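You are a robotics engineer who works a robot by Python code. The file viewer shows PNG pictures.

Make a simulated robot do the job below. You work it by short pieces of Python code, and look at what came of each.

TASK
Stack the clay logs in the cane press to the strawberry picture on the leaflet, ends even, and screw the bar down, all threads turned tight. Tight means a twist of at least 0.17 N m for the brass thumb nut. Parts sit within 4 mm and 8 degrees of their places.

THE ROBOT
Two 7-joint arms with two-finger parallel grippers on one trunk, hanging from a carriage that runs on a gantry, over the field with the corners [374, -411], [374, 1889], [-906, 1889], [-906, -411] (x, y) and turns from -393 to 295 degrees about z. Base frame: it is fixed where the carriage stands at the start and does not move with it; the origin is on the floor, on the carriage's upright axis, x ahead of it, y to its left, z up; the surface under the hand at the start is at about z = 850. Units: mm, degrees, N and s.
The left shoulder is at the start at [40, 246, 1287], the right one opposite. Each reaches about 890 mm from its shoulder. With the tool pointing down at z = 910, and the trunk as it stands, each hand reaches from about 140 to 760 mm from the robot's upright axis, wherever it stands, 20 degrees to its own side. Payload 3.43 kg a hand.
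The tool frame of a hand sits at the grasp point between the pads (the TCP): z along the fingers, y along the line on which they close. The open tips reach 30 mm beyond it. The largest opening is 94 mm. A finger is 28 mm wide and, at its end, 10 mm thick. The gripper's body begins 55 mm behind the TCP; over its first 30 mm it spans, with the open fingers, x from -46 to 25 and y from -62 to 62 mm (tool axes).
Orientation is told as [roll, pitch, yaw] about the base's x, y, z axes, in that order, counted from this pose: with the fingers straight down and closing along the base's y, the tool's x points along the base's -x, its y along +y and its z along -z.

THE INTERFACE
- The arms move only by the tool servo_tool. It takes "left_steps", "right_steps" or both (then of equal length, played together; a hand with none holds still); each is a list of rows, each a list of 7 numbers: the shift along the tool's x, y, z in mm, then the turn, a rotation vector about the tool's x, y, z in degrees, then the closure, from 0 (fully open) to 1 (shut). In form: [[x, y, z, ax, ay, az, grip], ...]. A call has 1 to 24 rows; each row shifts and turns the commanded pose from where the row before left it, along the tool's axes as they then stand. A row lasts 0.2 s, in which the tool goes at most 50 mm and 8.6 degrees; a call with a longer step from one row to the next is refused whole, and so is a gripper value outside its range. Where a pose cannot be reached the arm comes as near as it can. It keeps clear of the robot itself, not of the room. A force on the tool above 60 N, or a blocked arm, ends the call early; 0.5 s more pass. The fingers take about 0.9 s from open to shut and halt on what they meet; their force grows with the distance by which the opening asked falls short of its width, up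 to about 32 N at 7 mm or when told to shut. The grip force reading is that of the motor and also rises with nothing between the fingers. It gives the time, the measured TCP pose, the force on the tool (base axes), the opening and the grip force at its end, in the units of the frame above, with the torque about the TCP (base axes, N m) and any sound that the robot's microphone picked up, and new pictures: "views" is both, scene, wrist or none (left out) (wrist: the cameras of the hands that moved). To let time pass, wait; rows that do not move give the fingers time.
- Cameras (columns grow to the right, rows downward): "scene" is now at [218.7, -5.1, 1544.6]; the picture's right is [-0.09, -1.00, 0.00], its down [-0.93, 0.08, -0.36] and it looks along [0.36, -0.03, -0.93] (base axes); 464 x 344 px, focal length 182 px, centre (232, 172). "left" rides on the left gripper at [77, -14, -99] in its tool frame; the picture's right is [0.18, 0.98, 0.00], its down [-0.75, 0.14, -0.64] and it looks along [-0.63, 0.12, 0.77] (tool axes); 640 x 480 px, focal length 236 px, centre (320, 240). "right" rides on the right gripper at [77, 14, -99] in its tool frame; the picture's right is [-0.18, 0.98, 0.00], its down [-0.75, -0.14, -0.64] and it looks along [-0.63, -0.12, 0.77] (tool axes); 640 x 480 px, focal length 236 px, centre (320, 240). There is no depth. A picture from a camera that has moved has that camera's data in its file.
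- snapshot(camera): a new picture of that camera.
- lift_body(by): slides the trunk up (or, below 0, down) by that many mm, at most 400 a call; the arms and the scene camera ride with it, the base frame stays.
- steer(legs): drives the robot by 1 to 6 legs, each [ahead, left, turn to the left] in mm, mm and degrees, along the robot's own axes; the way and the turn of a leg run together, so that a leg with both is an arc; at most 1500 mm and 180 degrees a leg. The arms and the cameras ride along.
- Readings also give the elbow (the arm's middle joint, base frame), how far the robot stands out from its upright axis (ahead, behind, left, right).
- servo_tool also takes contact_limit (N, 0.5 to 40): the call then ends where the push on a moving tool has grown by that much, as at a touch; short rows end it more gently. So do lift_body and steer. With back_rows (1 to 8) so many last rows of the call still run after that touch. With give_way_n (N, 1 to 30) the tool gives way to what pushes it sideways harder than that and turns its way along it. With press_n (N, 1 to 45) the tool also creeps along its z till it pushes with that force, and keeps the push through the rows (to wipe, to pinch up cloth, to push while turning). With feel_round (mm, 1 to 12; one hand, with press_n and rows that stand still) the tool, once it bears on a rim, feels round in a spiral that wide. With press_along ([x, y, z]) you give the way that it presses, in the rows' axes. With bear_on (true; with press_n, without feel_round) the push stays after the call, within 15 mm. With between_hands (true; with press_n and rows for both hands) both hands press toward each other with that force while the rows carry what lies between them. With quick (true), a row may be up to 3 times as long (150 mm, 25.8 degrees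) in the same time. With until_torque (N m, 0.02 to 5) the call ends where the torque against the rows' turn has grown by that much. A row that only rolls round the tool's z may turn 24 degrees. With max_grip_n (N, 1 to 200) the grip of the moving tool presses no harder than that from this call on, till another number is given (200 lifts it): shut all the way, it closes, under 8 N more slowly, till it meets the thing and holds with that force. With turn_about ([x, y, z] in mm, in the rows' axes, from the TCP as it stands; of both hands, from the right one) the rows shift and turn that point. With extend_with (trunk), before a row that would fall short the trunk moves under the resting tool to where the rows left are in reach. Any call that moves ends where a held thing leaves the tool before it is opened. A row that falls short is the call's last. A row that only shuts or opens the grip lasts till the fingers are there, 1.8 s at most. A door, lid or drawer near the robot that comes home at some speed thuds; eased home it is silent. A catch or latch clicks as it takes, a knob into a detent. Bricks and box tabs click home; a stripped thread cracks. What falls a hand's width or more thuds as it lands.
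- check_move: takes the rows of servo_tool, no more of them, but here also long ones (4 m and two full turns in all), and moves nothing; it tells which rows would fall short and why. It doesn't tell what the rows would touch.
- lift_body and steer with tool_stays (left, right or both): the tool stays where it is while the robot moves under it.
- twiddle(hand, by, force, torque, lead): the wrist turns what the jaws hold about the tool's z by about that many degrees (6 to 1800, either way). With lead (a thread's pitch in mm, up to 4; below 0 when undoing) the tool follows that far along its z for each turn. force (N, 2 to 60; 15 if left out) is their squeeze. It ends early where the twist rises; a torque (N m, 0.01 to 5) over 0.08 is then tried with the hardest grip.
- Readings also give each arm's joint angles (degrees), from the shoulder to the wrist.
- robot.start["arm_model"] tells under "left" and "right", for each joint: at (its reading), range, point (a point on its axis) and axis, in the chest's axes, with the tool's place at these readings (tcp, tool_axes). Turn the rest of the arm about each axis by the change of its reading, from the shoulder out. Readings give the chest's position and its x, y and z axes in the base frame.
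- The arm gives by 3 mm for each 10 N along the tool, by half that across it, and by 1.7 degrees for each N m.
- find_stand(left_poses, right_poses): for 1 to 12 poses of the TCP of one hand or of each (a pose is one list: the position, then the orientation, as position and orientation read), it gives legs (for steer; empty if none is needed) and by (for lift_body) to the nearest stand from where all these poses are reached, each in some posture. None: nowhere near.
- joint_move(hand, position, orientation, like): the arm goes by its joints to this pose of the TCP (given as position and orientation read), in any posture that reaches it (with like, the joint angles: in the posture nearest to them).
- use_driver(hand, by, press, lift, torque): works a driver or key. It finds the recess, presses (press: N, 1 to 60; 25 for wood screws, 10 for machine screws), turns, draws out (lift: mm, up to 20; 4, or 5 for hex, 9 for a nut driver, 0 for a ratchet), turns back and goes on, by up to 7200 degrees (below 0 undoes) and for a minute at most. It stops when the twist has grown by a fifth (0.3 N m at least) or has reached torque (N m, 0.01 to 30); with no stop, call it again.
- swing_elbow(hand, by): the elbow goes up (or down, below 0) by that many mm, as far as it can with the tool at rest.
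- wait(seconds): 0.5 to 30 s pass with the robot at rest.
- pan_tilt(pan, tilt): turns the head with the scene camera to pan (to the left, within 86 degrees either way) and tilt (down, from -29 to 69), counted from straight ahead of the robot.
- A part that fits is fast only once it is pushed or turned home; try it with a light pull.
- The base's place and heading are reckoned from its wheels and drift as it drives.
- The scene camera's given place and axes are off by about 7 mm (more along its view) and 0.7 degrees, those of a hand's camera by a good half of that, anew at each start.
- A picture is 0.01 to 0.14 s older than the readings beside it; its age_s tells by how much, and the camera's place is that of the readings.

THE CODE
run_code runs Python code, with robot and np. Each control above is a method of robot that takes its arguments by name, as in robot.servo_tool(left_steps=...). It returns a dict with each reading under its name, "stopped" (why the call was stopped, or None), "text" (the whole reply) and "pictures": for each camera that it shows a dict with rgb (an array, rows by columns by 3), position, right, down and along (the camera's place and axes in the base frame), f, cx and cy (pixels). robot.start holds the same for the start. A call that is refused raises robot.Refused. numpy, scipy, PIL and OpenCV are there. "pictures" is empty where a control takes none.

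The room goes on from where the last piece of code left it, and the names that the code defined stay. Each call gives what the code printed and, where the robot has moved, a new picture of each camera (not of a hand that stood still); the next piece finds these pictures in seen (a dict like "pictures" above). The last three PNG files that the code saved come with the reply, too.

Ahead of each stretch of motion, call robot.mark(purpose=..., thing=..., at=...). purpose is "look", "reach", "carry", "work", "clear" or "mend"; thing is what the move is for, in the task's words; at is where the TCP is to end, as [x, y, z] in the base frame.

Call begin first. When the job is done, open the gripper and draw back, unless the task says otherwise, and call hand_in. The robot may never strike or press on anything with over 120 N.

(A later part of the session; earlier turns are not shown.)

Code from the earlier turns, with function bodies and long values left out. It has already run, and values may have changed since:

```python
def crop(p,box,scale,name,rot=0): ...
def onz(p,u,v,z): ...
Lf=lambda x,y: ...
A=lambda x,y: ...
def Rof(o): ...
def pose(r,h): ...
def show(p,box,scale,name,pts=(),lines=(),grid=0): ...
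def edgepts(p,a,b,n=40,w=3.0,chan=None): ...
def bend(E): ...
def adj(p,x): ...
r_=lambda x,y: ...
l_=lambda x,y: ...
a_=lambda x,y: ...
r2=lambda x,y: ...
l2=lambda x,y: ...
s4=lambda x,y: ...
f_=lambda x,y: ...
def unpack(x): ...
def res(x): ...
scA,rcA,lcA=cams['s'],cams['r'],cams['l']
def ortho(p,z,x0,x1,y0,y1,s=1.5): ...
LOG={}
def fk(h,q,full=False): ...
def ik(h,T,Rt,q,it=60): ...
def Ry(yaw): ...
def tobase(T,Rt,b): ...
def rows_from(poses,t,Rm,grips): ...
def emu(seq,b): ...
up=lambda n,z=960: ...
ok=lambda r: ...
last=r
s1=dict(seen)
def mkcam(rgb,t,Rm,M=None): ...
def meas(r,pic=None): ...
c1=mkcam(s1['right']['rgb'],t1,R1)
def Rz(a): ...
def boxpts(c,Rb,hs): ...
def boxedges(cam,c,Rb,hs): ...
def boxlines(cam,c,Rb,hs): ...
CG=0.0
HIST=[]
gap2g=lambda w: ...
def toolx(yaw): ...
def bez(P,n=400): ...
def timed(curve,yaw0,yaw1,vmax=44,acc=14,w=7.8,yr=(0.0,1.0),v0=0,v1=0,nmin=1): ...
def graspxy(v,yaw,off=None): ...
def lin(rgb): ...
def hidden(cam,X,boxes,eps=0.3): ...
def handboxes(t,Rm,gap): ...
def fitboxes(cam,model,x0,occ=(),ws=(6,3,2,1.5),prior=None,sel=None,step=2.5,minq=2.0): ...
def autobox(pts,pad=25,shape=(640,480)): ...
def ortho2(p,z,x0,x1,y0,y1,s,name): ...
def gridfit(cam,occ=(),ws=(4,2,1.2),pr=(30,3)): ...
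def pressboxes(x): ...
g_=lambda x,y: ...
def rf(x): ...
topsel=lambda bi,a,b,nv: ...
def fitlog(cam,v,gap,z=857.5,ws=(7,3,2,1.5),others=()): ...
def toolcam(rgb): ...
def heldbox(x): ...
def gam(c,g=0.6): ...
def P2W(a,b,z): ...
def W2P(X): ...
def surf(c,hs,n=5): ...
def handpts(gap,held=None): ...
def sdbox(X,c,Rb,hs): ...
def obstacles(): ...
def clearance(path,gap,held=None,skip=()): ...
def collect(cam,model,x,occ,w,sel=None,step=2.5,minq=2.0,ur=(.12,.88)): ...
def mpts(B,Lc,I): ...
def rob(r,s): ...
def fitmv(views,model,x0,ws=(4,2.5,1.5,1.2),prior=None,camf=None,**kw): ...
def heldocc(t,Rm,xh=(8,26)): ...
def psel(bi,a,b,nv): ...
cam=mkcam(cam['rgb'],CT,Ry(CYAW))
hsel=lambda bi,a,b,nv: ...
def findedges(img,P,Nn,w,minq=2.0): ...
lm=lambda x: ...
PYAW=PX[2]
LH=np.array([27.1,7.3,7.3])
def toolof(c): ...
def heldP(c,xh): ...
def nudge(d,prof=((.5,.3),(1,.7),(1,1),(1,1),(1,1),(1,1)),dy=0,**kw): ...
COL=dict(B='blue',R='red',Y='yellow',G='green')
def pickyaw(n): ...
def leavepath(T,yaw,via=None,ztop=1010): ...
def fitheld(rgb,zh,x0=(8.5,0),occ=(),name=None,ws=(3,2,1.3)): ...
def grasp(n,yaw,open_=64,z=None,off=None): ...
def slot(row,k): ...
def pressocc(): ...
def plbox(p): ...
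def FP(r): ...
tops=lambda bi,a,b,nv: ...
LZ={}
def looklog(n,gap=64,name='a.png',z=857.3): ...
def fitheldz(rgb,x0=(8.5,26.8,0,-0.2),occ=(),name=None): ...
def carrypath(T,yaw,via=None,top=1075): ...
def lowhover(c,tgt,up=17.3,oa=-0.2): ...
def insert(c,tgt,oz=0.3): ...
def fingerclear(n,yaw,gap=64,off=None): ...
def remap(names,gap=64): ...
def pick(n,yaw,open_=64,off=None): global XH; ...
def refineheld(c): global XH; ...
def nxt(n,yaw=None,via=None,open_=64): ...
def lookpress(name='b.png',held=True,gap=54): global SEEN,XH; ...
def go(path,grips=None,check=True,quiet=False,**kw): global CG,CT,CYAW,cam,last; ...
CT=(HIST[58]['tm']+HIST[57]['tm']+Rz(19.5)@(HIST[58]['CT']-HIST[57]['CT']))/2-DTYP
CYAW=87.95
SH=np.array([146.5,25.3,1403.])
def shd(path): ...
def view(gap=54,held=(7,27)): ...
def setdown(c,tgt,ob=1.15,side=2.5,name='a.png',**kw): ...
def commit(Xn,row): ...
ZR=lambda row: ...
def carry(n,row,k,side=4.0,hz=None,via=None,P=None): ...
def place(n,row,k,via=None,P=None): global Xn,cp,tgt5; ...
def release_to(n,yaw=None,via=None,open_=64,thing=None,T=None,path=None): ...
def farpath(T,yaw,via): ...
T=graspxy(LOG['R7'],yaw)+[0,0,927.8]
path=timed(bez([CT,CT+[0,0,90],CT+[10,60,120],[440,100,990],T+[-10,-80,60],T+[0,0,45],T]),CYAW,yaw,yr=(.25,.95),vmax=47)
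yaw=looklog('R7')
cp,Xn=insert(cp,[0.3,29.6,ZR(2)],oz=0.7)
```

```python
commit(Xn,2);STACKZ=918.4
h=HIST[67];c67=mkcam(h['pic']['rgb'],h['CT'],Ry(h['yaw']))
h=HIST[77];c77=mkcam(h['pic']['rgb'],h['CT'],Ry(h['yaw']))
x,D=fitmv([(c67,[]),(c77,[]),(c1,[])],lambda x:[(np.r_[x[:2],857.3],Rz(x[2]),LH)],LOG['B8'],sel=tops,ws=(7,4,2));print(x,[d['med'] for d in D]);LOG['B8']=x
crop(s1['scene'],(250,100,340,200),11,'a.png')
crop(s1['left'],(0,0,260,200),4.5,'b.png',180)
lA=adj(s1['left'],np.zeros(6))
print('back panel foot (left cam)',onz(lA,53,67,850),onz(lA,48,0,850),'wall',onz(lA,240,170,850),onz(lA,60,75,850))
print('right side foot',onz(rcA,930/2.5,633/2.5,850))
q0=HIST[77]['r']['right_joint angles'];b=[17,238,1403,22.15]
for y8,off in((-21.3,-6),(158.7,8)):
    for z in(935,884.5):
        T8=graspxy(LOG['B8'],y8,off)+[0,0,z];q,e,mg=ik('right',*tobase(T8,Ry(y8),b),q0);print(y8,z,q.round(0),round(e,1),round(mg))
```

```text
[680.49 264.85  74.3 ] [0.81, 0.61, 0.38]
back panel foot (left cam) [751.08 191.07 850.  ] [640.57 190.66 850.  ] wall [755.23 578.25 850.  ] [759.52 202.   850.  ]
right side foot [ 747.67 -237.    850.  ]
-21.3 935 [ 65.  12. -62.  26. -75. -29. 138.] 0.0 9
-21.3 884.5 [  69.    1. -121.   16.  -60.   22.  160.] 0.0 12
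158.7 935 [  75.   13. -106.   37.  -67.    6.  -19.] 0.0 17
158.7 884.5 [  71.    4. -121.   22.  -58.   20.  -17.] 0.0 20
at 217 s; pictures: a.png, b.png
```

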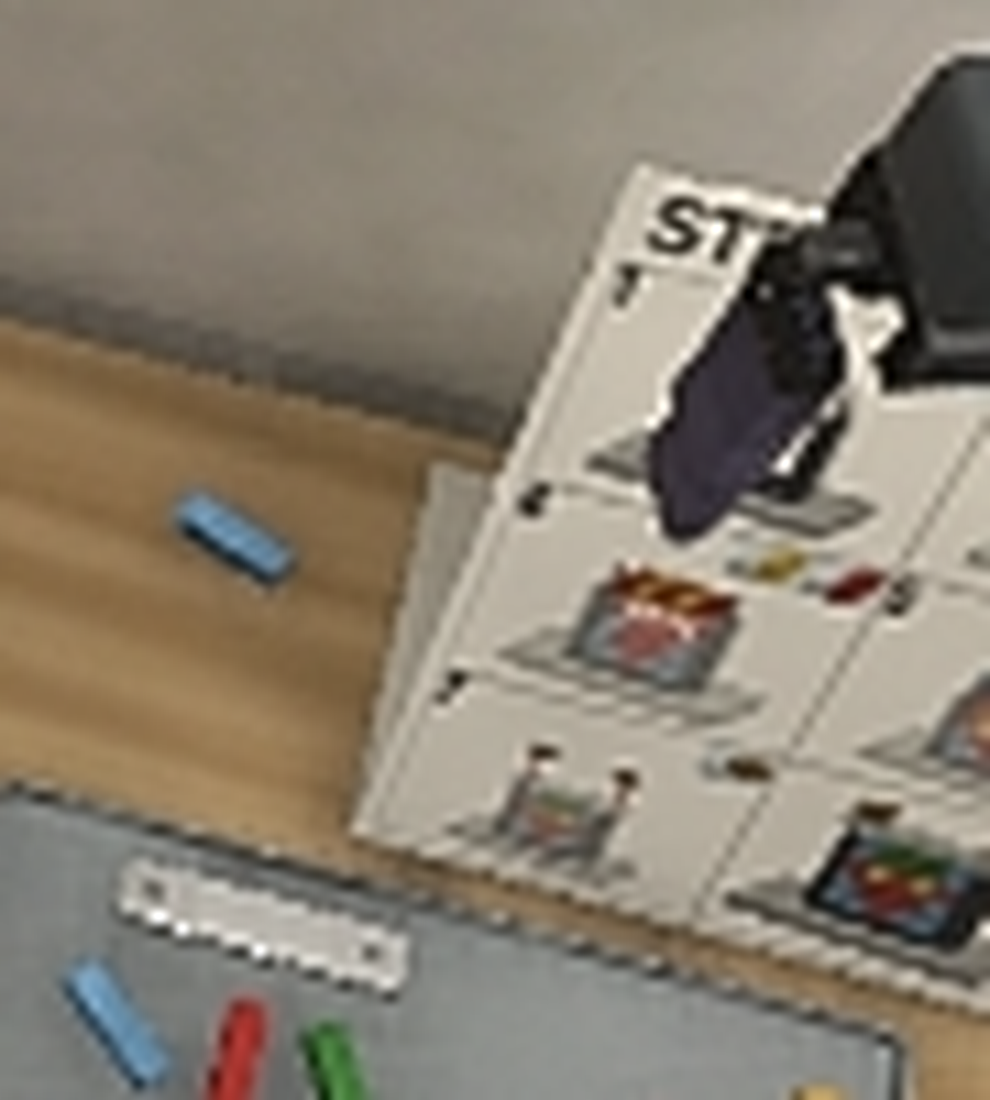

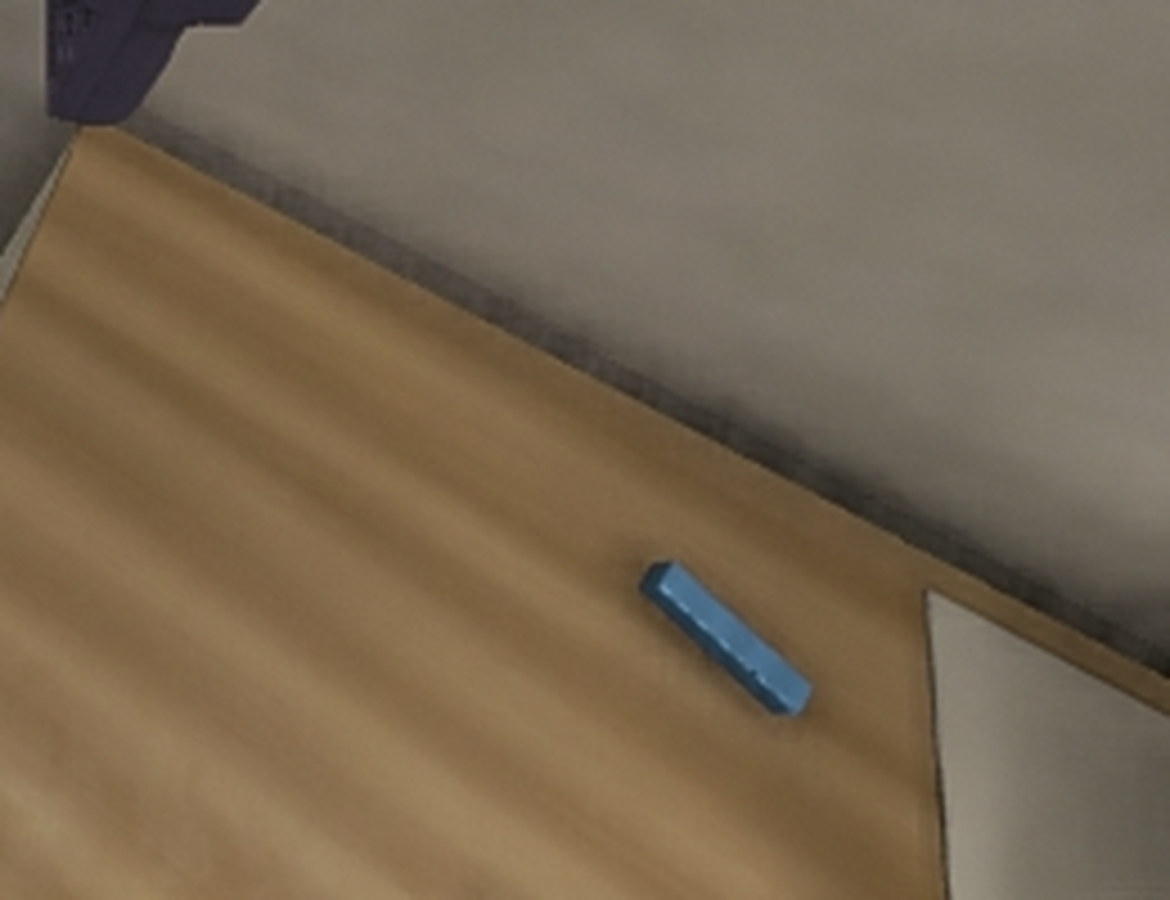

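```python
LOG['B8']=np.array([680.,265.5,70.])
BASE=[17,238,1403,22.15]
def simarm(path,q):
    out=[];Rb=Rz(BASE[3]);O=obstacles()
    for T,y in path:
        q,e,mg=ik('right',*tobase(T,Ry(y),BASE),q,it=14);pt=fk('right',q,True)[3]@Rb.T+BASE[:3]
        seg=np.concatenate([np.linspace(pt[3],pt[4],8),np.linspace(pt[4],pt[5],4),np.linspace(pt[5],T+[0,0,110],4)])
        out.append((q.round(0),round(e,1),round(sdbox(seg,*O['leaflet']).min()),round(sdbox(seg,*O['wall']).min())))
    return out
y8=-20.;T=graspxy(LOG['B8'],y8,-5)+[0,0,930]
path=timed(bez([CT,CT+[0,0,80],CT+[5,60,95],[430,120,985],[450,300,975],[570,300,975],T+[-15,3,40],T]),CYAW,y8,yr=(.3,.97),vmax=48,acc=16)
print(len(path),clearance(path,64,skip=('stack',)),shd(path))
for (p,y),o in zip(path+[(T-[0,0,45.5],y8)],simarm(path+[(T-[0,0,45.5],y8)],last['right_joint angles'])): print(p.round(0),round(y),*o)
print(robot.check_move(right_steps=rows_from([(p,Ry(y)) for p,y in path+[(T-[0,0,45.5],y8)]][-24:],CT,Ry(CYAW),CG))['text'])
```

```text
22 {'post1': 14.6, 'stud1': 21.3, 'leaflet': 12.5, 'wall': 25.3} 368
[ 415. -324.  943.] 68 [  78.  107. -121.   92.  -47.    2.   29.] 0.0 245 350
[ 416. -321.  961.] 68 [  71.  108. -113.   95.  -48.    2.   31.] 0.0 252 349
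[ 417. -300.  983.] 68 [  66.  110. -106.  101.  -51.    1.   34.] 0.0 257 348
[ 419. -261.  996.] 68 [  62.  110. -101.  108.  -52.   -2.   40.] 0.0 255 346
[ 421. -219. 1001.] 68 [ 59. 108. -96. 113. -54.  -5.  47.] 0.0 255 341
[ 424. -177. 1003.] 68 [ 57. 105. -92. 118. -55.  -8.  54.] 0.0 253 335
[ 428. -135. 1003.] 67 [ 54. 101. -88. 121. -58. -11.  63.] 0.0 250 328
[ 432.  -94. 1002.] 63 [ 53.  95. -84. 123. -62. -14.  74.] 0.0 246 320
[ 437.  -52. 1000.] 58 [ 53.  89. -82. 124. -66. -16.  86.] 0.0 241 311
[442. -10. 998.] 52 [ 54.  82. -80. 124. -71. -18.  99.] 0.0 235 301
[450.  31. 995.] 46 [ 57.  74. -82. 122. -75. -20. 112.] 0.0 228 291
[458.  72. 992.] 39 [ 62.  66. -85. 120. -77. -20. 124.] 0.0 219 281
[469. 113. 989.] 31 [ 67.  59. -90. 116. -77. -19. 135.] 0.0 208 271
[483. 153. 985.] 24 [ 71.  52. -94. 110. -76. -18. 145.] 0.0 195 259
[500. 191. 982.] 16 [ 73.  45. -96. 103. -75. -16. 153.] 0.0 178 244
[523. 226. 978.] 9 [ 74.  38. -96.  95. -75. -14. 159.] 0.0 161 224
[553. 254. 973.] 2 [ 74.  32. -95.  84. -75. -12. 161.] 0.0 145 196
[591. 271. 967.] -4 [ 74.  27. -93.  71. -75. -10. 160.] 0.0 127 161
[631. 275. 959.] -10 [ 72.  22. -91.  56. -75.  -9. 156.] 0.0 105 124
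[659. 271. 947.] -15 [ 71.  17. -88.  42. -74.  -9. 151.] 0.0 89 97
[673. 268. 935.] -19 [ 70.  13. -84.  31. -73. -11. 147.] 0.0 82 84
[675. 267. 930.] -20 [ 69.  11. -81.  26. -73. -14. 143.] 0.0 81 80
[675. 267. 884.] -20 [ 63.   3. -47.   5. -59. -38. 112.] 0.5 63 89
every row is in reach
at 217 s; pictures: scene
```

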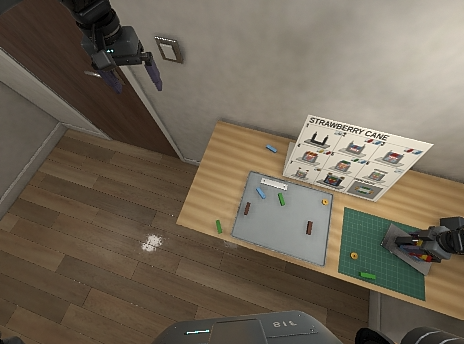

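```python
path=timed(bez([CT,CT+[0,0,80],CT+[5,60,95],[430,120,985],[450,320,975],[575,325,965],T+[-15,12,25],T]),CYAW,y8,yr=(.3,.97),vmax=48,acc=16)
r=release_to('B8',y8,T=T,path=path)
OFF=-5;yaw=looklog('B8');OFF=9.0;print(yaw)
```

```text
22 {'post1': 14.6, 'stud1': 21.3, 'leaflet': 13.9, 'wall': 25.3} shoulder 368
#83 t=222.7 cmd [675.3  267.21 930.  ] -20.0 d [-1.17 -0.34 -1.83] [-0.2, 0.3, -20.2] F [-0.9, -0.1, -0.4] gap 63.3 0.0 q [76.1, 11.9, -111.4, 36.2, -64.5, 10.9, 161.6] trunk 65.0 []
B8 map [680.  265.5  70.  857.3] seen [681.94 265.44  70.02 857.65] 183 0.09
-19.981739845694165
at 223 s; pictures: scene, right, a.png
```

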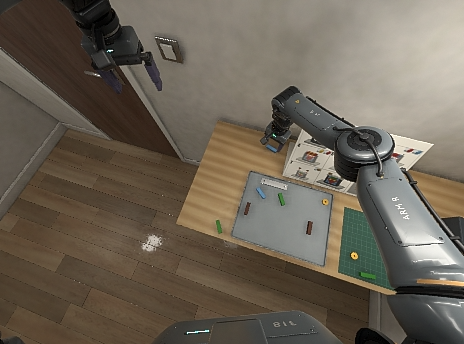

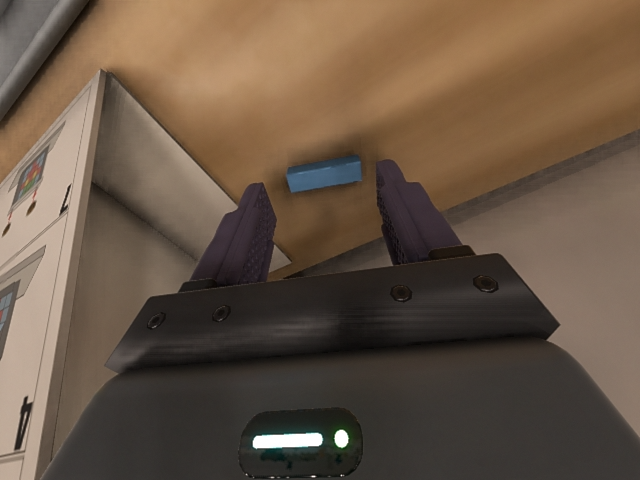

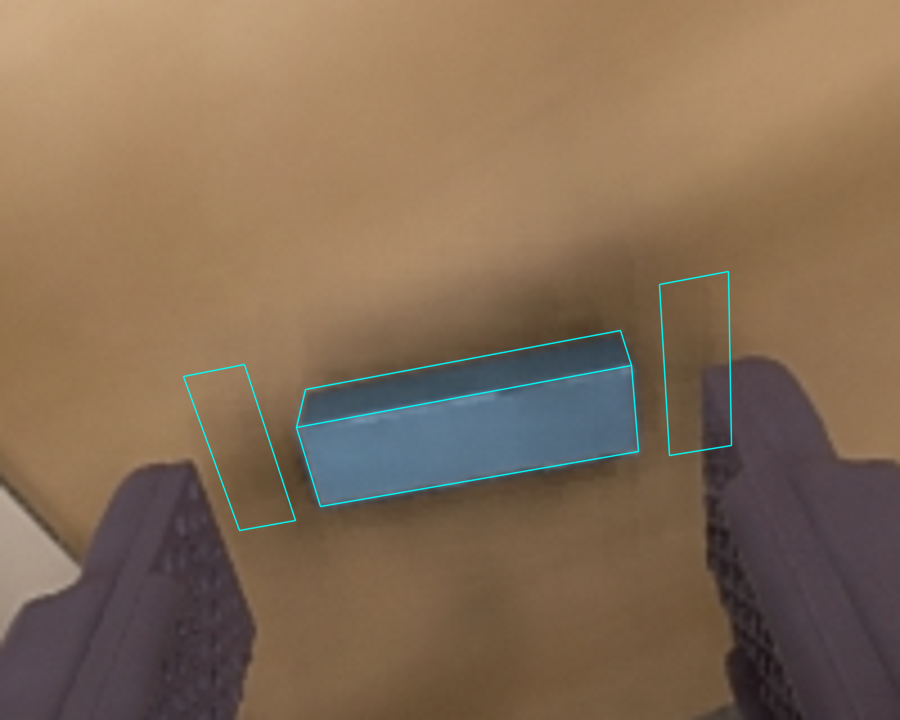

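```python
r=robot.lift_body(by=-45,contact_limit=8);print(r['stopped'],r['right_position'],r['right_orientation'],r['trunk travel left (down, up)'],r['right_ft_force'])
assert not r['stopped']
CT=CT-[0,0,45];SH[2]-=45;BASE[2]-=45
assert abs(r['right_position'][2]-CT[2])<4.5
r=go([(CT,CYAW)],1.0,check=False,max_grip_n=8)
XH,d=fitheld(cam['rgb'],26.5,(-6.8,0),name='a.png');XH[2]=0;print(XH,d['med'])
```

```text
None [674.9, 267.8, 883.3] [-0.2, 0.3, -20.1] [-671.0, 110.0] [-0.3, 0.2, -0.6]
#84 t=227.4 cmd [675.3  267.21 885.  ] -20.0 d [-0.34  0.52 -1.43] [-0.2, 0.3, -20.1] F [-1.4, -0.4, 0.5] gap 53.4 8.6 q [75.6, 11.3, -111.6, 35.1, -64.1, 11.2, 161.2] trunk 110.0 []
[-6.08 26.5   0.  ] 0.48
at 227 s; pictures: scene, right, left, a.png
```

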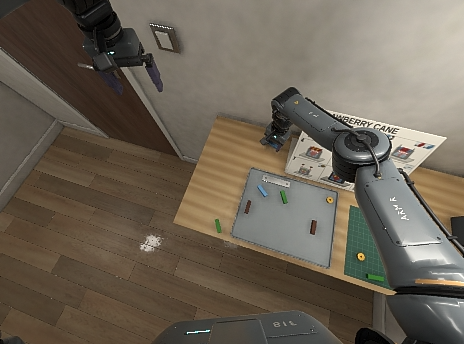

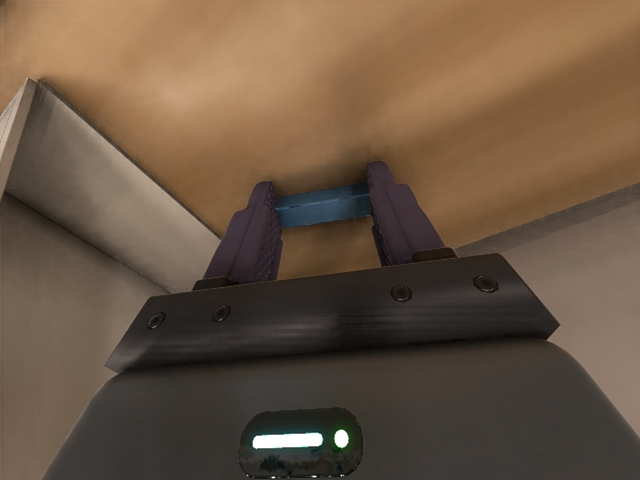

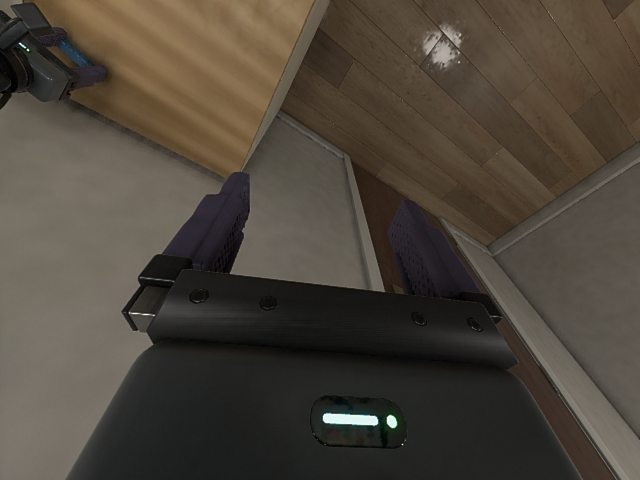

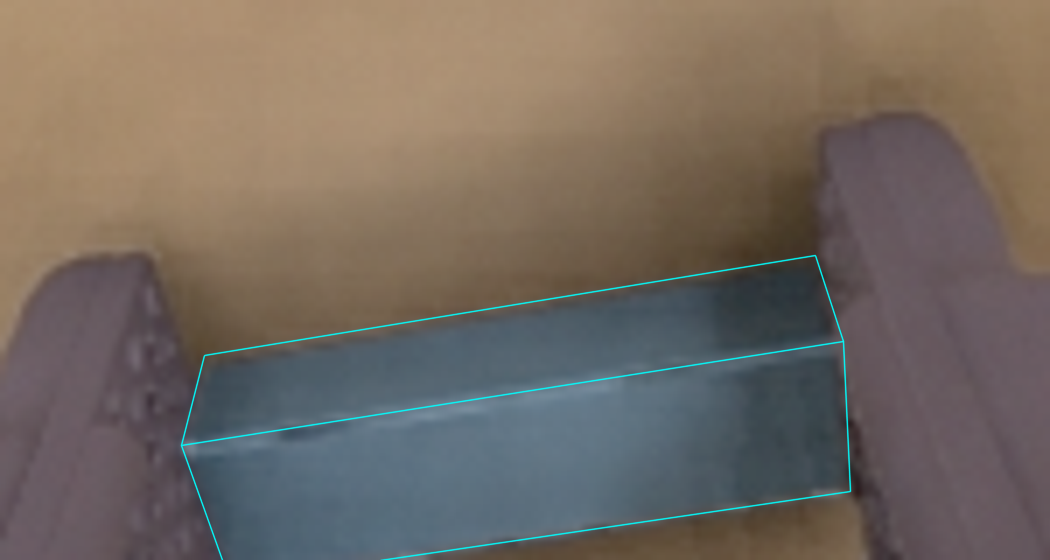

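```python
LOG.pop('B8')
s=slot(3,0);T=P2W(-.2,s[1]+8+XH[0],985)
path=timed(bez([CT,CT+[-5,8,60],[575,335,955],[450,320,965],[430,100,980],[420,-200,1030],np.r_[T[:2],1060]+[5,15,0],np.r_[T[:2],1020],T]),CYAW,PYAW+90,yr=(.06,.7),vmax=48,acc=16)
cl=clearance(path,54,([XH[0],0,XH[1]],[7.3,27,7.3]));print(len(path),cl,shd(path))
sim=simarm(path,last['right_joint angles']);print(max(o[0][6] for o in sim),min(o[0][4] for o in sim),min(o[2] for o in sim))
assert min(cl.values())>6 and max(o[0][6] for o in sim)<168
robot.mark(purpose='carry',thing='blue clay log',at=P2W(0,s[1]+XH[0],s[2]+XH[1]).tolist())
r=go(path);cp=lookpress()
```

```text
23 {'post-1': 18.6, 'stud-1': 12.9, 'stud1': 34.5, 'stack': 32.8, 'leaflet': 22.6, 'wall': 25.6} 338
165.0 -80.0 82
#85 t=232.3 cmd [ 390.12 -387.99  985.  ] 68.86 d [-0.58 -0.2  -0.6 ] [-0.1, 0.1, 68.8] F [0.4, 0.6, -0.3] gap 53.4 9.1 q [72.3, 117.7, -103.9, 91.1, -60.1, 7.4, 17.6] trunk 110.0 []
grid [-0.72 -0.86 -0.39  0.04  0.11 -0.22] 448 0.04
scale fit [-7.23 27.79 -0.3  -0.19] -> held [-6.69 26.77 -0.73]
in press (array([ -0.76, -23.26, 957.79]), 0.9640344171581233, 0.05205191519443095)
last placed: was [  0.4   29.65 910.85   0.01] seen [ 0.56 29.3  -0.25] 81 0.1
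at 232 s; pictures: scene, right, b.png
```

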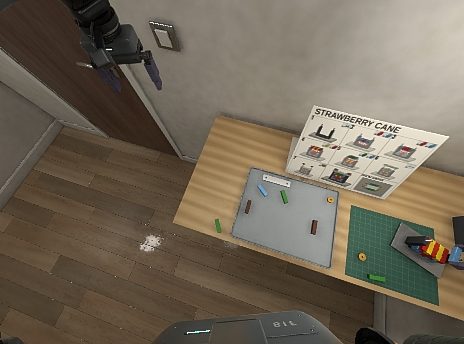

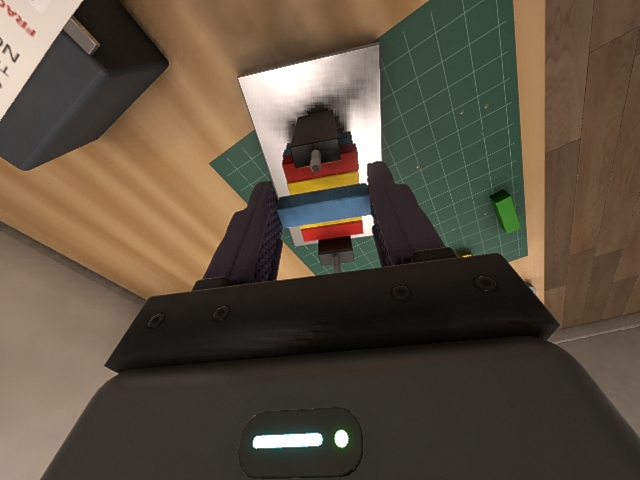

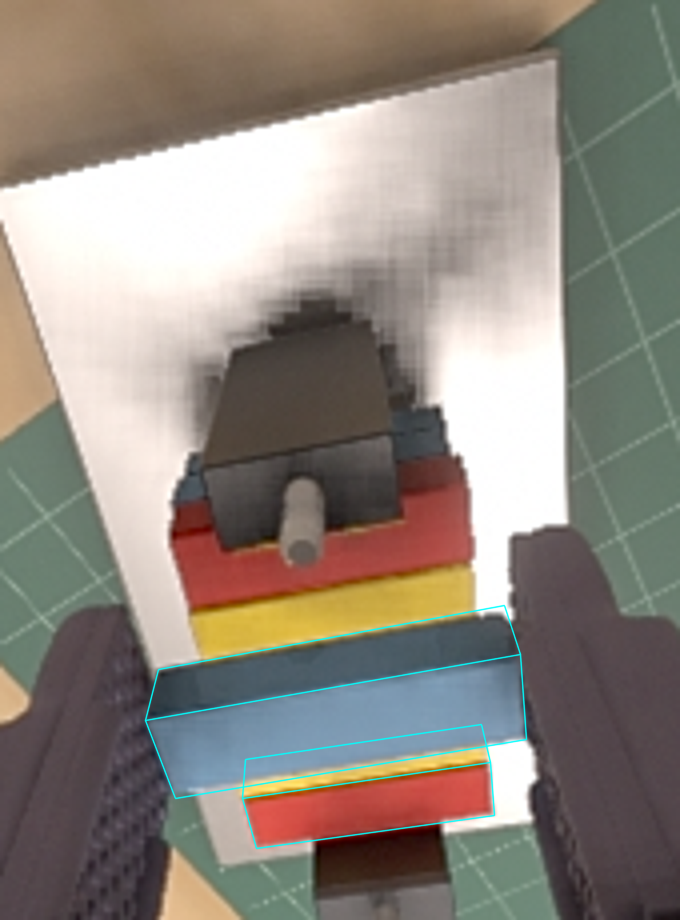

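```python
cp,Xn=setdown(cp,[0.5,-30.7,ZR(3)])
```

```text
#86 t=234.6 cmd [ 387.65 -396.24  952.61] 68.33 d [-0.9   0.14  0.42] [-0.1, 0.2, 68.3] F [1.1, 1.6, 3.4] gap 53.4 9.2 q [72.7, 114.9, -110.3, 87.7, -54.1, 8.4, 17.9] trunk 110.0 []
grid [-0.61 -0.01  0.42  0.03 -0.   -0.32] 342 0.02
Fpress [0.28 1.72 2.6 ] [0.06, -0.02, 0.01] log at (array([  0.07, -31.05, 926.21]), 0.005546070105866898, 0.19873174851508582) target [  0.5 -30.7 925.9]
at 235 s; pictures: scene, right, a.png
```

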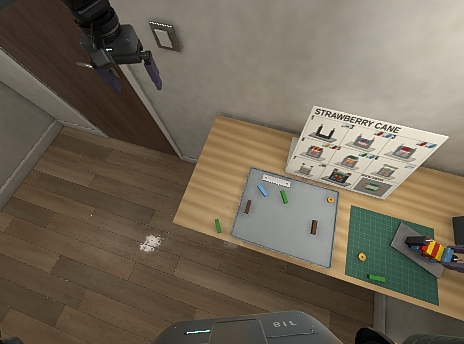

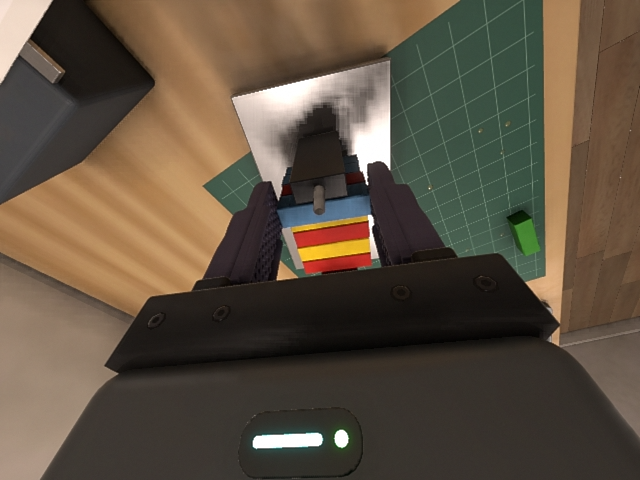

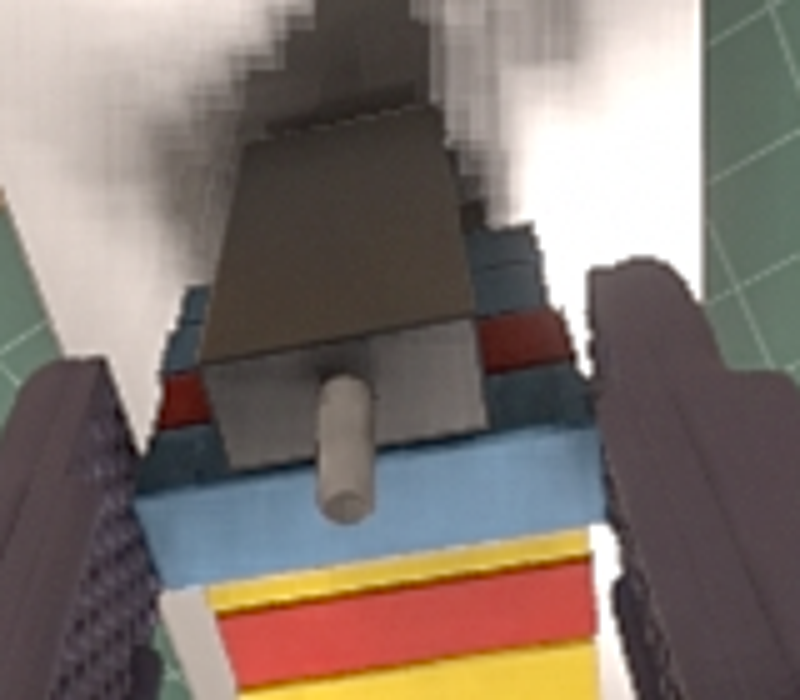

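```python
commit(Xn,3)
h7=HIST[7];x,c7h,inf=gridfit(mkcam(h7['pic']['rgb'],h7['CT'],Ry(h7['yaw'])))
x,D=fitmv([(HIST[81]['grid'][1],[]),(HIST[27]['grid'][1],[]),(cp,[])],lambda x:[(np.r_[x[:2],857.3],Rz(x[2]),LH)],LOG['G1'],sel=topsel,ws=(8,5,3,2));print(LOG['G1'],x,[d['med'] for d in D]);LOG['G1']=x
yaw=nxt('G1')
```

```text
[ 253.33 -212.26  -84.89] [ 253.04 -211.08  -83.23] [0.2, 0.31, 0.21]
16 {'post-1': 16.6, 'stud-1': 19.0} shoulder 349
#88 t=239.1 cmd [ 261.98 -210.02  927.8 ] 6.77 d [-0.02  0.42 -1.17] [-0.1, 0.2, 6.8] F [0.3, 0.8, -0.3] gap 63.2 0.0 q [82.2, 132.3, -126.8, 128.2, -51.6, -20.3, 92.4] trunk 110.0 []
G1 map [ 253.04 -211.08  -83.23  857.3 ] seen [ 254.18 -210.89  -82.99  856.69] 196 0.24
finger room {}
at 239 s; pictures: scene, right, a.png
```

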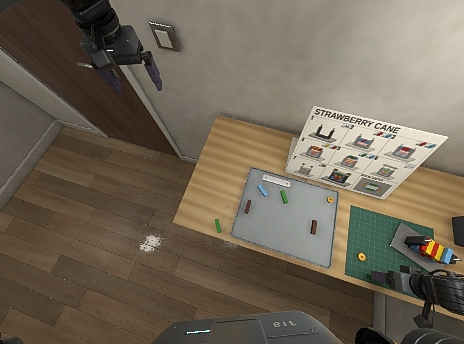

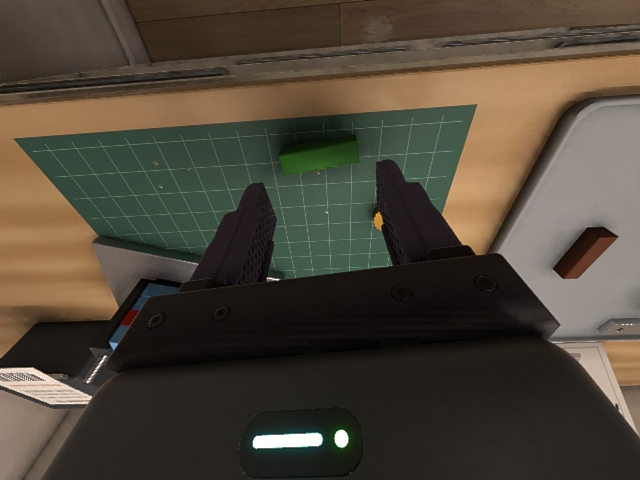

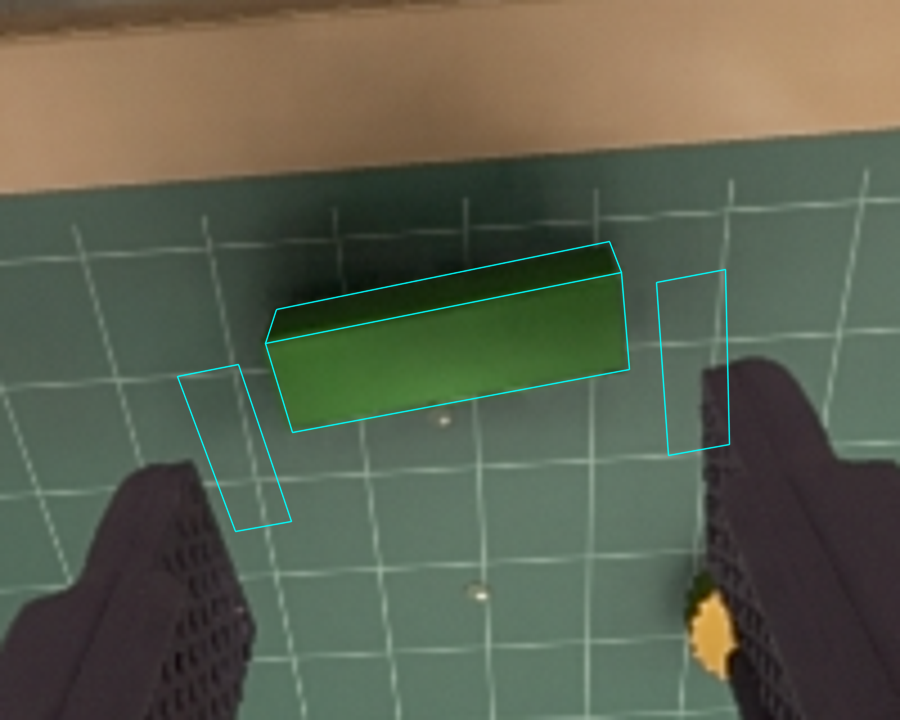

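```python
LZ['G1']=857.2
pick('G1',yaw)
def carry(n,row,k,side=4.0,hz=None,via=None,P=None):
    s=slot(row,k);hz=max(965,s[2]+55) if hz is None else hz
    if k==4: side=-2.0;hz=max(hz,975)
    T=P2W(-.2,s[1]+side+XH[0],hz);yaw=PYAW+90
    for top in(1040,1050,1060,1075,1085,1095,1110):
        u=(P[-1]-T)*[1,1,0];u=u/np.linalg.norm(u)*25
        path=timed(bez(P+[np.r_[T[:2],top]+u,np.r_[T[:2],top-30],T]),CYAW,yaw,yr=(.1,.8),vmax=46)
        cl=clearance(path,54,([XH[0],0,XH[1]],[7.3,27,7.3]))
        if min(list(cl.values())+[99])>(9 if k<4 else 6.5): break
    print(len(path),top,cl,'shoulder',shd(path))
    assert min(list(cl.values())+[99])>3.5 and shd(path)>298,cl
    robot.mark(purpose='carry',thing=COL[n[0]]+' clay log',at=P2W(0,s[1]+XH[0],s[2]+XH[1]).tolist())
    return go(path)
place('G',3,1,P=[CT,CT+[0,0,60],CT+[30,-45,110]])
```

```text
#89 t=241.6 cmd [ 263.12 -209.79  884.4 ] 7.01 d [ 0.36 -0.27 -0.71] [-0.2, 0.2, 6.9] F [-1.1, 0.2, 0.1] gap 53.3 7.0 q [88.5, 128.4, -138.1, 121.5, -45.2, -22.6, 88.7] trunk 110.0 []
in hand [ 9.73 26.5   0.  ] 0.42
15 1040 {'post-1': 22.8, 'stud-1': 23.8, 'post1': 33.2, 'stud1': 28.9, 'stack': 28.6} shoulder 364
#90 t=245.0 cmd [ 399.72 -363.14  980.75] 68.86 d [-0.25 -0.22 -1.71] [0.1, 0.0, 68.6] F [-0.7, 0.1, 0.4] gap 53.3 6.9 q [70.4, 116.0, -104.2, 94.4, -57.6, 6.1, 22.7] trunk 110.0 []
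grid [-1.13 -0.65 -1.23 -0.09 -0.05  0.09] 599 0.05
scale fit [ 9.23 27.2   0.15 -0.05] -> held [ 9.59 26.47  0.04]
in press (array([ -0.93, -12.63, 953.13]), -0.13356930722577445, -0.005282939671345209)
last placed: was [  0.07 -30.91 925.75   0.  ] seen [  0.34 -30.78  -0.35] 132 0.14
#91 t=247.3 cmd [ 398.67 -367.64  952.59] 68.97 d [-0.19  0.17 -1.06] [-0.1, -0.1, 69.1] F [1.2, 3.6, 2.9] gap 53.3 6.8 q [70.9, 113.7, -109.1, 91.8, -53.1, 6.6, 22.1] trunk 110.0 []
grid [-0.27 -0.09 -0.68 -0.21  0.14 -0.22] 465 0.04
Fpress [-0.02  3.66  2.37] [0.07, 0.01, -0.02] log at (array([  0.12, -16.06, 925.66]), 0.3526375357077981, 0.0740957112761118) target [  0.4  -16.05 925.9 ]
at 247 s; pictures: scene, right, b.png, a.png
```

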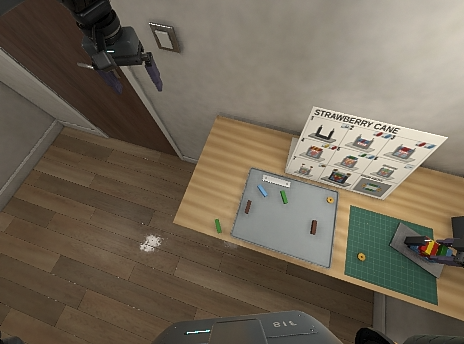

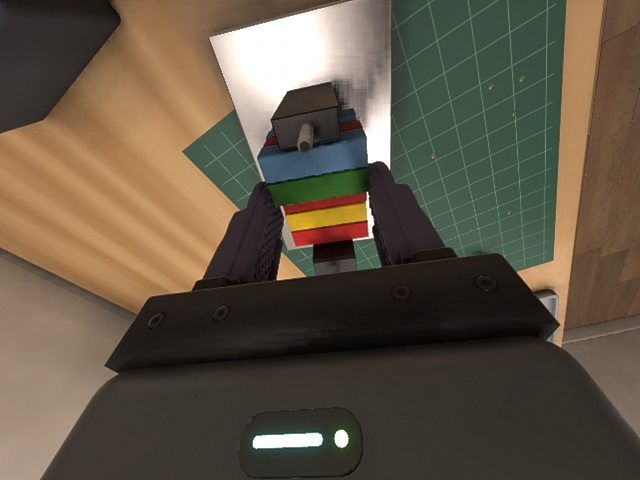

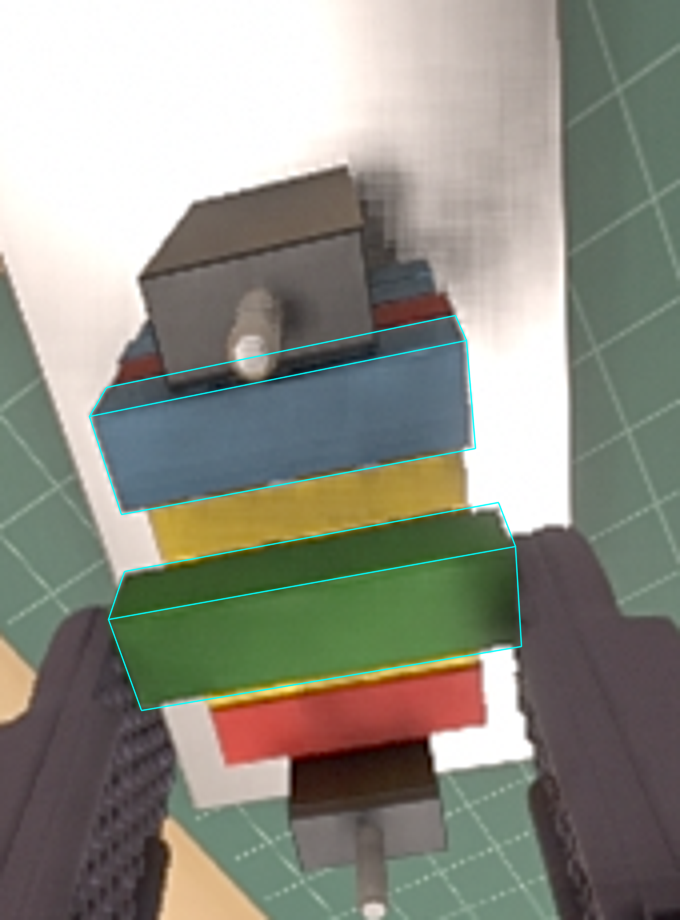

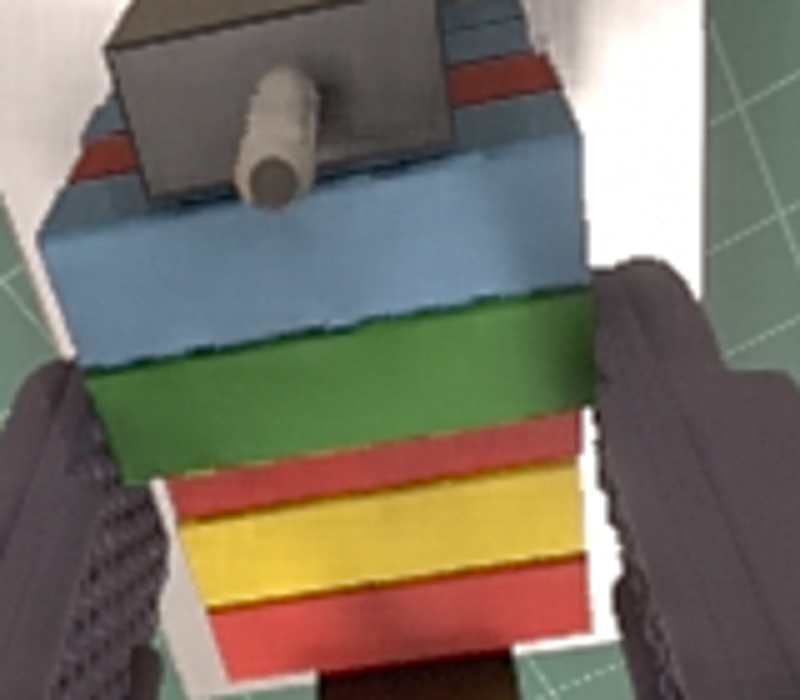

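```python
commit(Xn,3)
yaw=pickyaw('G2');T=graspxy(LOG['G2'],yaw)+[0,0,932.5]
path=timed(bez([CT,CT+[0,0,70],CT+[10,50,95],[435,-30,990],T+[-5,-50,55],T+[0,0,40],T]),CYAW,yaw,yr=(.25,.95),vmax=46)
r=release_to('G2',yaw,T=T,path=path,open_=62.5);yaw=looklog('G2',62.5,z=862);print(fingerclear('G2',yaw,62.5))
```

```text
17 {'post-1': 22.8, 'stud-1': 34.4, 'post1': 31.4, 'stud1': 25.9} shoulder 335
#93 t=252.6 cmd [442.17 173.85 932.5 ] 119.03 d [-0.58  0.49 -1.52] [-0.1, 0.2, 119.1] F [0.5, 0.4, -0.7] gap 62.4 0.1 q [78.4, 46.8, -107.4, 115.6, -69.7, -18.3, 59.8] trunk 110.0 []
G2 map [446.53 165.98  29.03 862.  ] seen [446.91 166.56  28.41 864.12] 198 0.16
{'bar': 5.7}
at 253 s; pictures: scene, right, a.png
```

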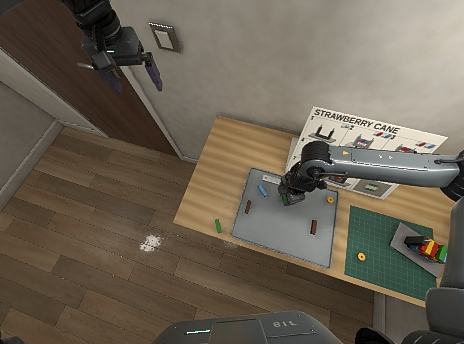

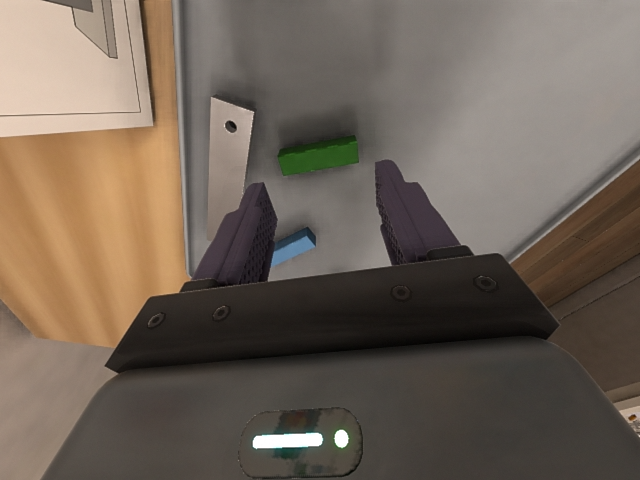

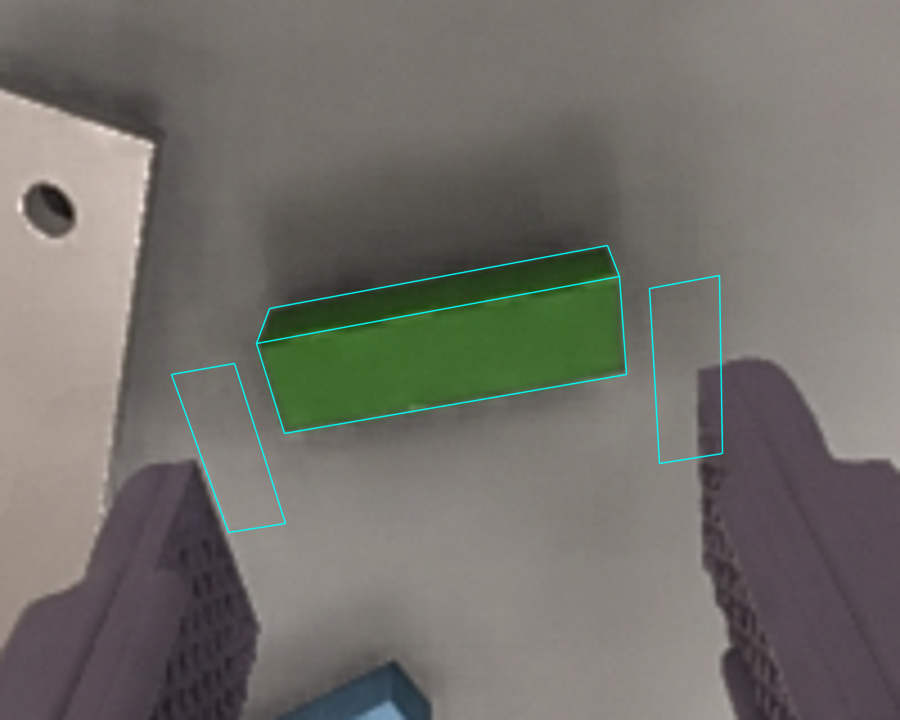

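```python
LZ['G2']=862.9
pick('G2',yaw,62.5,off=9.5)
place('G',3,2,P=[CT,CT+[0,0,60],CT+[-5,-50,95],np.array([430,-100,1000.])])
```

```text
#94 t=254.9 cmd [442.39 174.91 890.1 ] 118.41 d [-0.68 -0.17 -0.92] [-0.1, 0.2, 118.6] F [-0.3, -0.3, -0.7] gap 53.5 8.3 q [73.6, 44.9, -108.6, 110.1, -65.0, -21.1, 56.0] trunk 110.0 []
in hand [ 9.8 26.5  0. ] 0.16
16 1040 {'post-1': 36.1, 'stud-1': 38.6, 'post1': 23.2, 'stud1': 17.7, 'stack': 28.6} shoulder 339
#95 t=258.5 cmd [ 405.1  -349.24  980.75] 68.86 d [-1.45 -1.11 -1.55] [0.3, -0.2, 69.0] F [0.1, -0.5, -0.5] gap 53.5 8.1 q [77.5, 116.6, -105.6, 95.8, -62.9, 3.1, 22.3] trunk 110.0 []
grid [-0.96 -2.14 -0.95 -0.1   0.31 -0.02] 637 0.05
scale fit [ 8.83 27.95 -0.24 -0.01] -> held [ 9.33 26.85 -0.51]
in press (array([ -0.98,   1.38, 953.06]), 0.728291421358094, -0.19913247445519947)
last placed: was [  0.12 -16.16 925.75   0.18] seen [ -0.05 -15.84   0.14] 131 0.16
#96 t=260.8 cmd [ 404.37 -352.96  952.85] 68.44 d [-0.13 -0.26  0.35] [0.2, -0.1, 68.4] F [0.3, -0.2, 1.9] gap 53.5 7.4 q [80.2, 114.3, -112.3, 92.9, -58.7, 2.6, 22.2] trunk 110.0 []
grid [ 0.33 -0.85  0.27 -0.06  0.17 -0.04] 505 0.04
Fpress [-0.21 -0.04  2.43] [-0.03, -0.01, 0.0] log at (array([  0.66,  -0.83, 926.33]), -0.07242068428864094, -0.09059260352273366) target [  0.4  -1.2 925.9]
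at 261 s; pictures: scene, right, b.png, a.png
```

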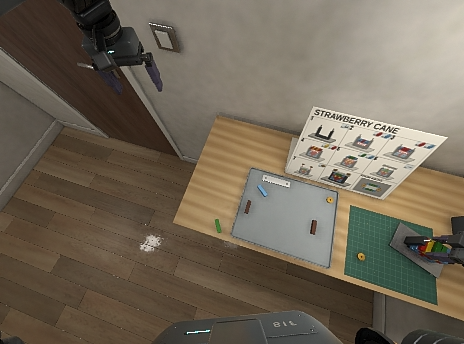

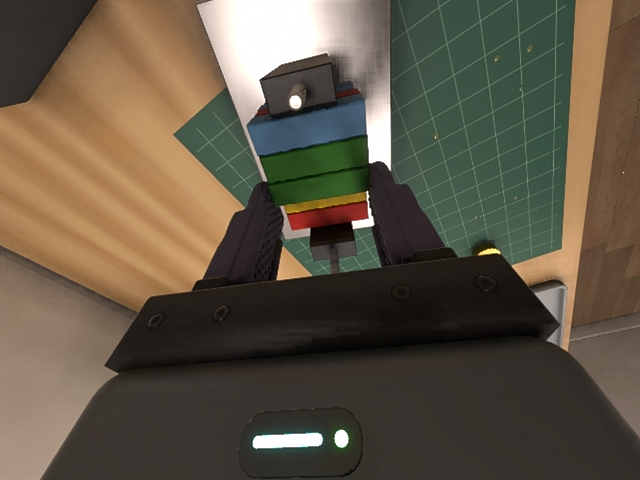

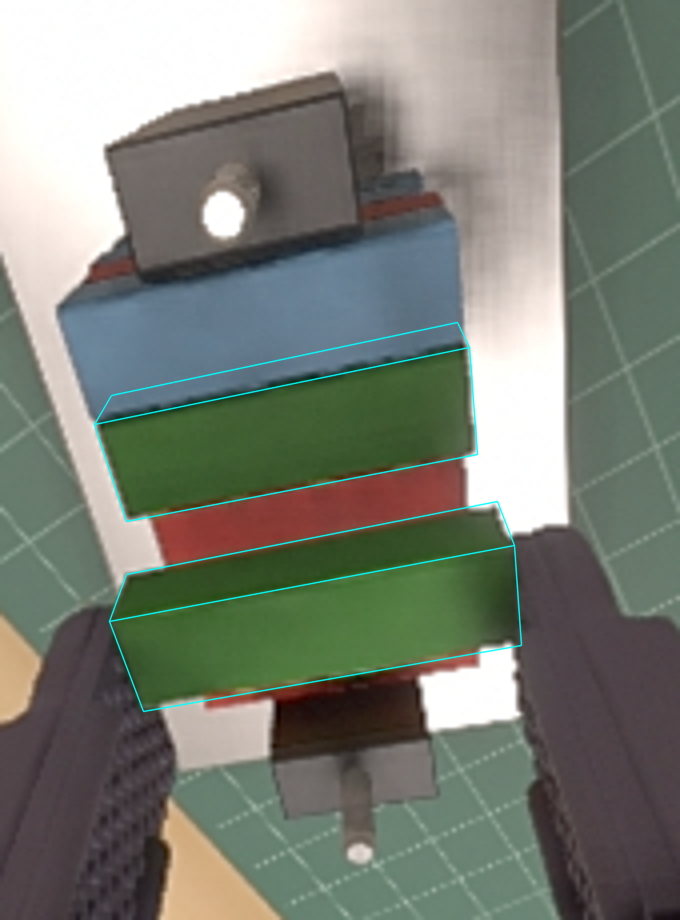

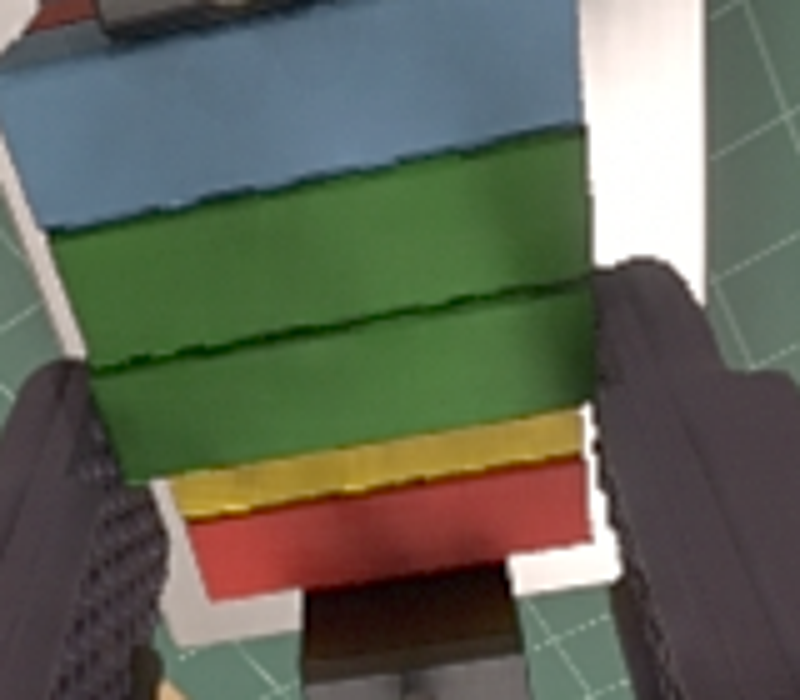

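```python
commit(Xn,3)
yaw=pickyaw('G3');T=graspxy(LOG['G3'],yaw)+[0,0,927.8]
path=timed(bez([CT,CT+[0,0,65],CT+[20,60,90],[560,100,960],T+[80,-70,45],T+[0,0,40],T]),CYAW,yaw,yr=(.25,.95),vmax=47)
sim=simarm(path+[(T-[0,0,43],yaw)],last['right_joint angles']);Q=np.array([o[0] for o in sim]);print(Q.min(0),Q.max(0))
r=release_to('G3',yaw,T=T,path=path);yaw=looklog('G3')
```

```text
[  48.   -6. -116.   94.  -83.  -19.   24.] [ 88. 116. -70. 131. -57.   5. 102.]
22 {'post-1': 36.1, 'post1': 20.8, 'stud1': 26.8} shoulder 330
#98 t=266.4 cmd [248.19 401.93 927.8 ] 122.74 d [ 0.39  1.66 -2.62] [0.2, 0.0, 122.7] F [0.2, -0.1, -0.4] gap 63.6 0.0 q [81.4, -6.0, -113.7, 102.7, -69.6, -13.1, 97.8] trunk 110.0 []
G3 map [253.06 394.36  32.74 857.3 ] seen [253.47 392.39  33.01 859.95] 201 0.09
at 266 s; pictures: scene, right, a.png
```

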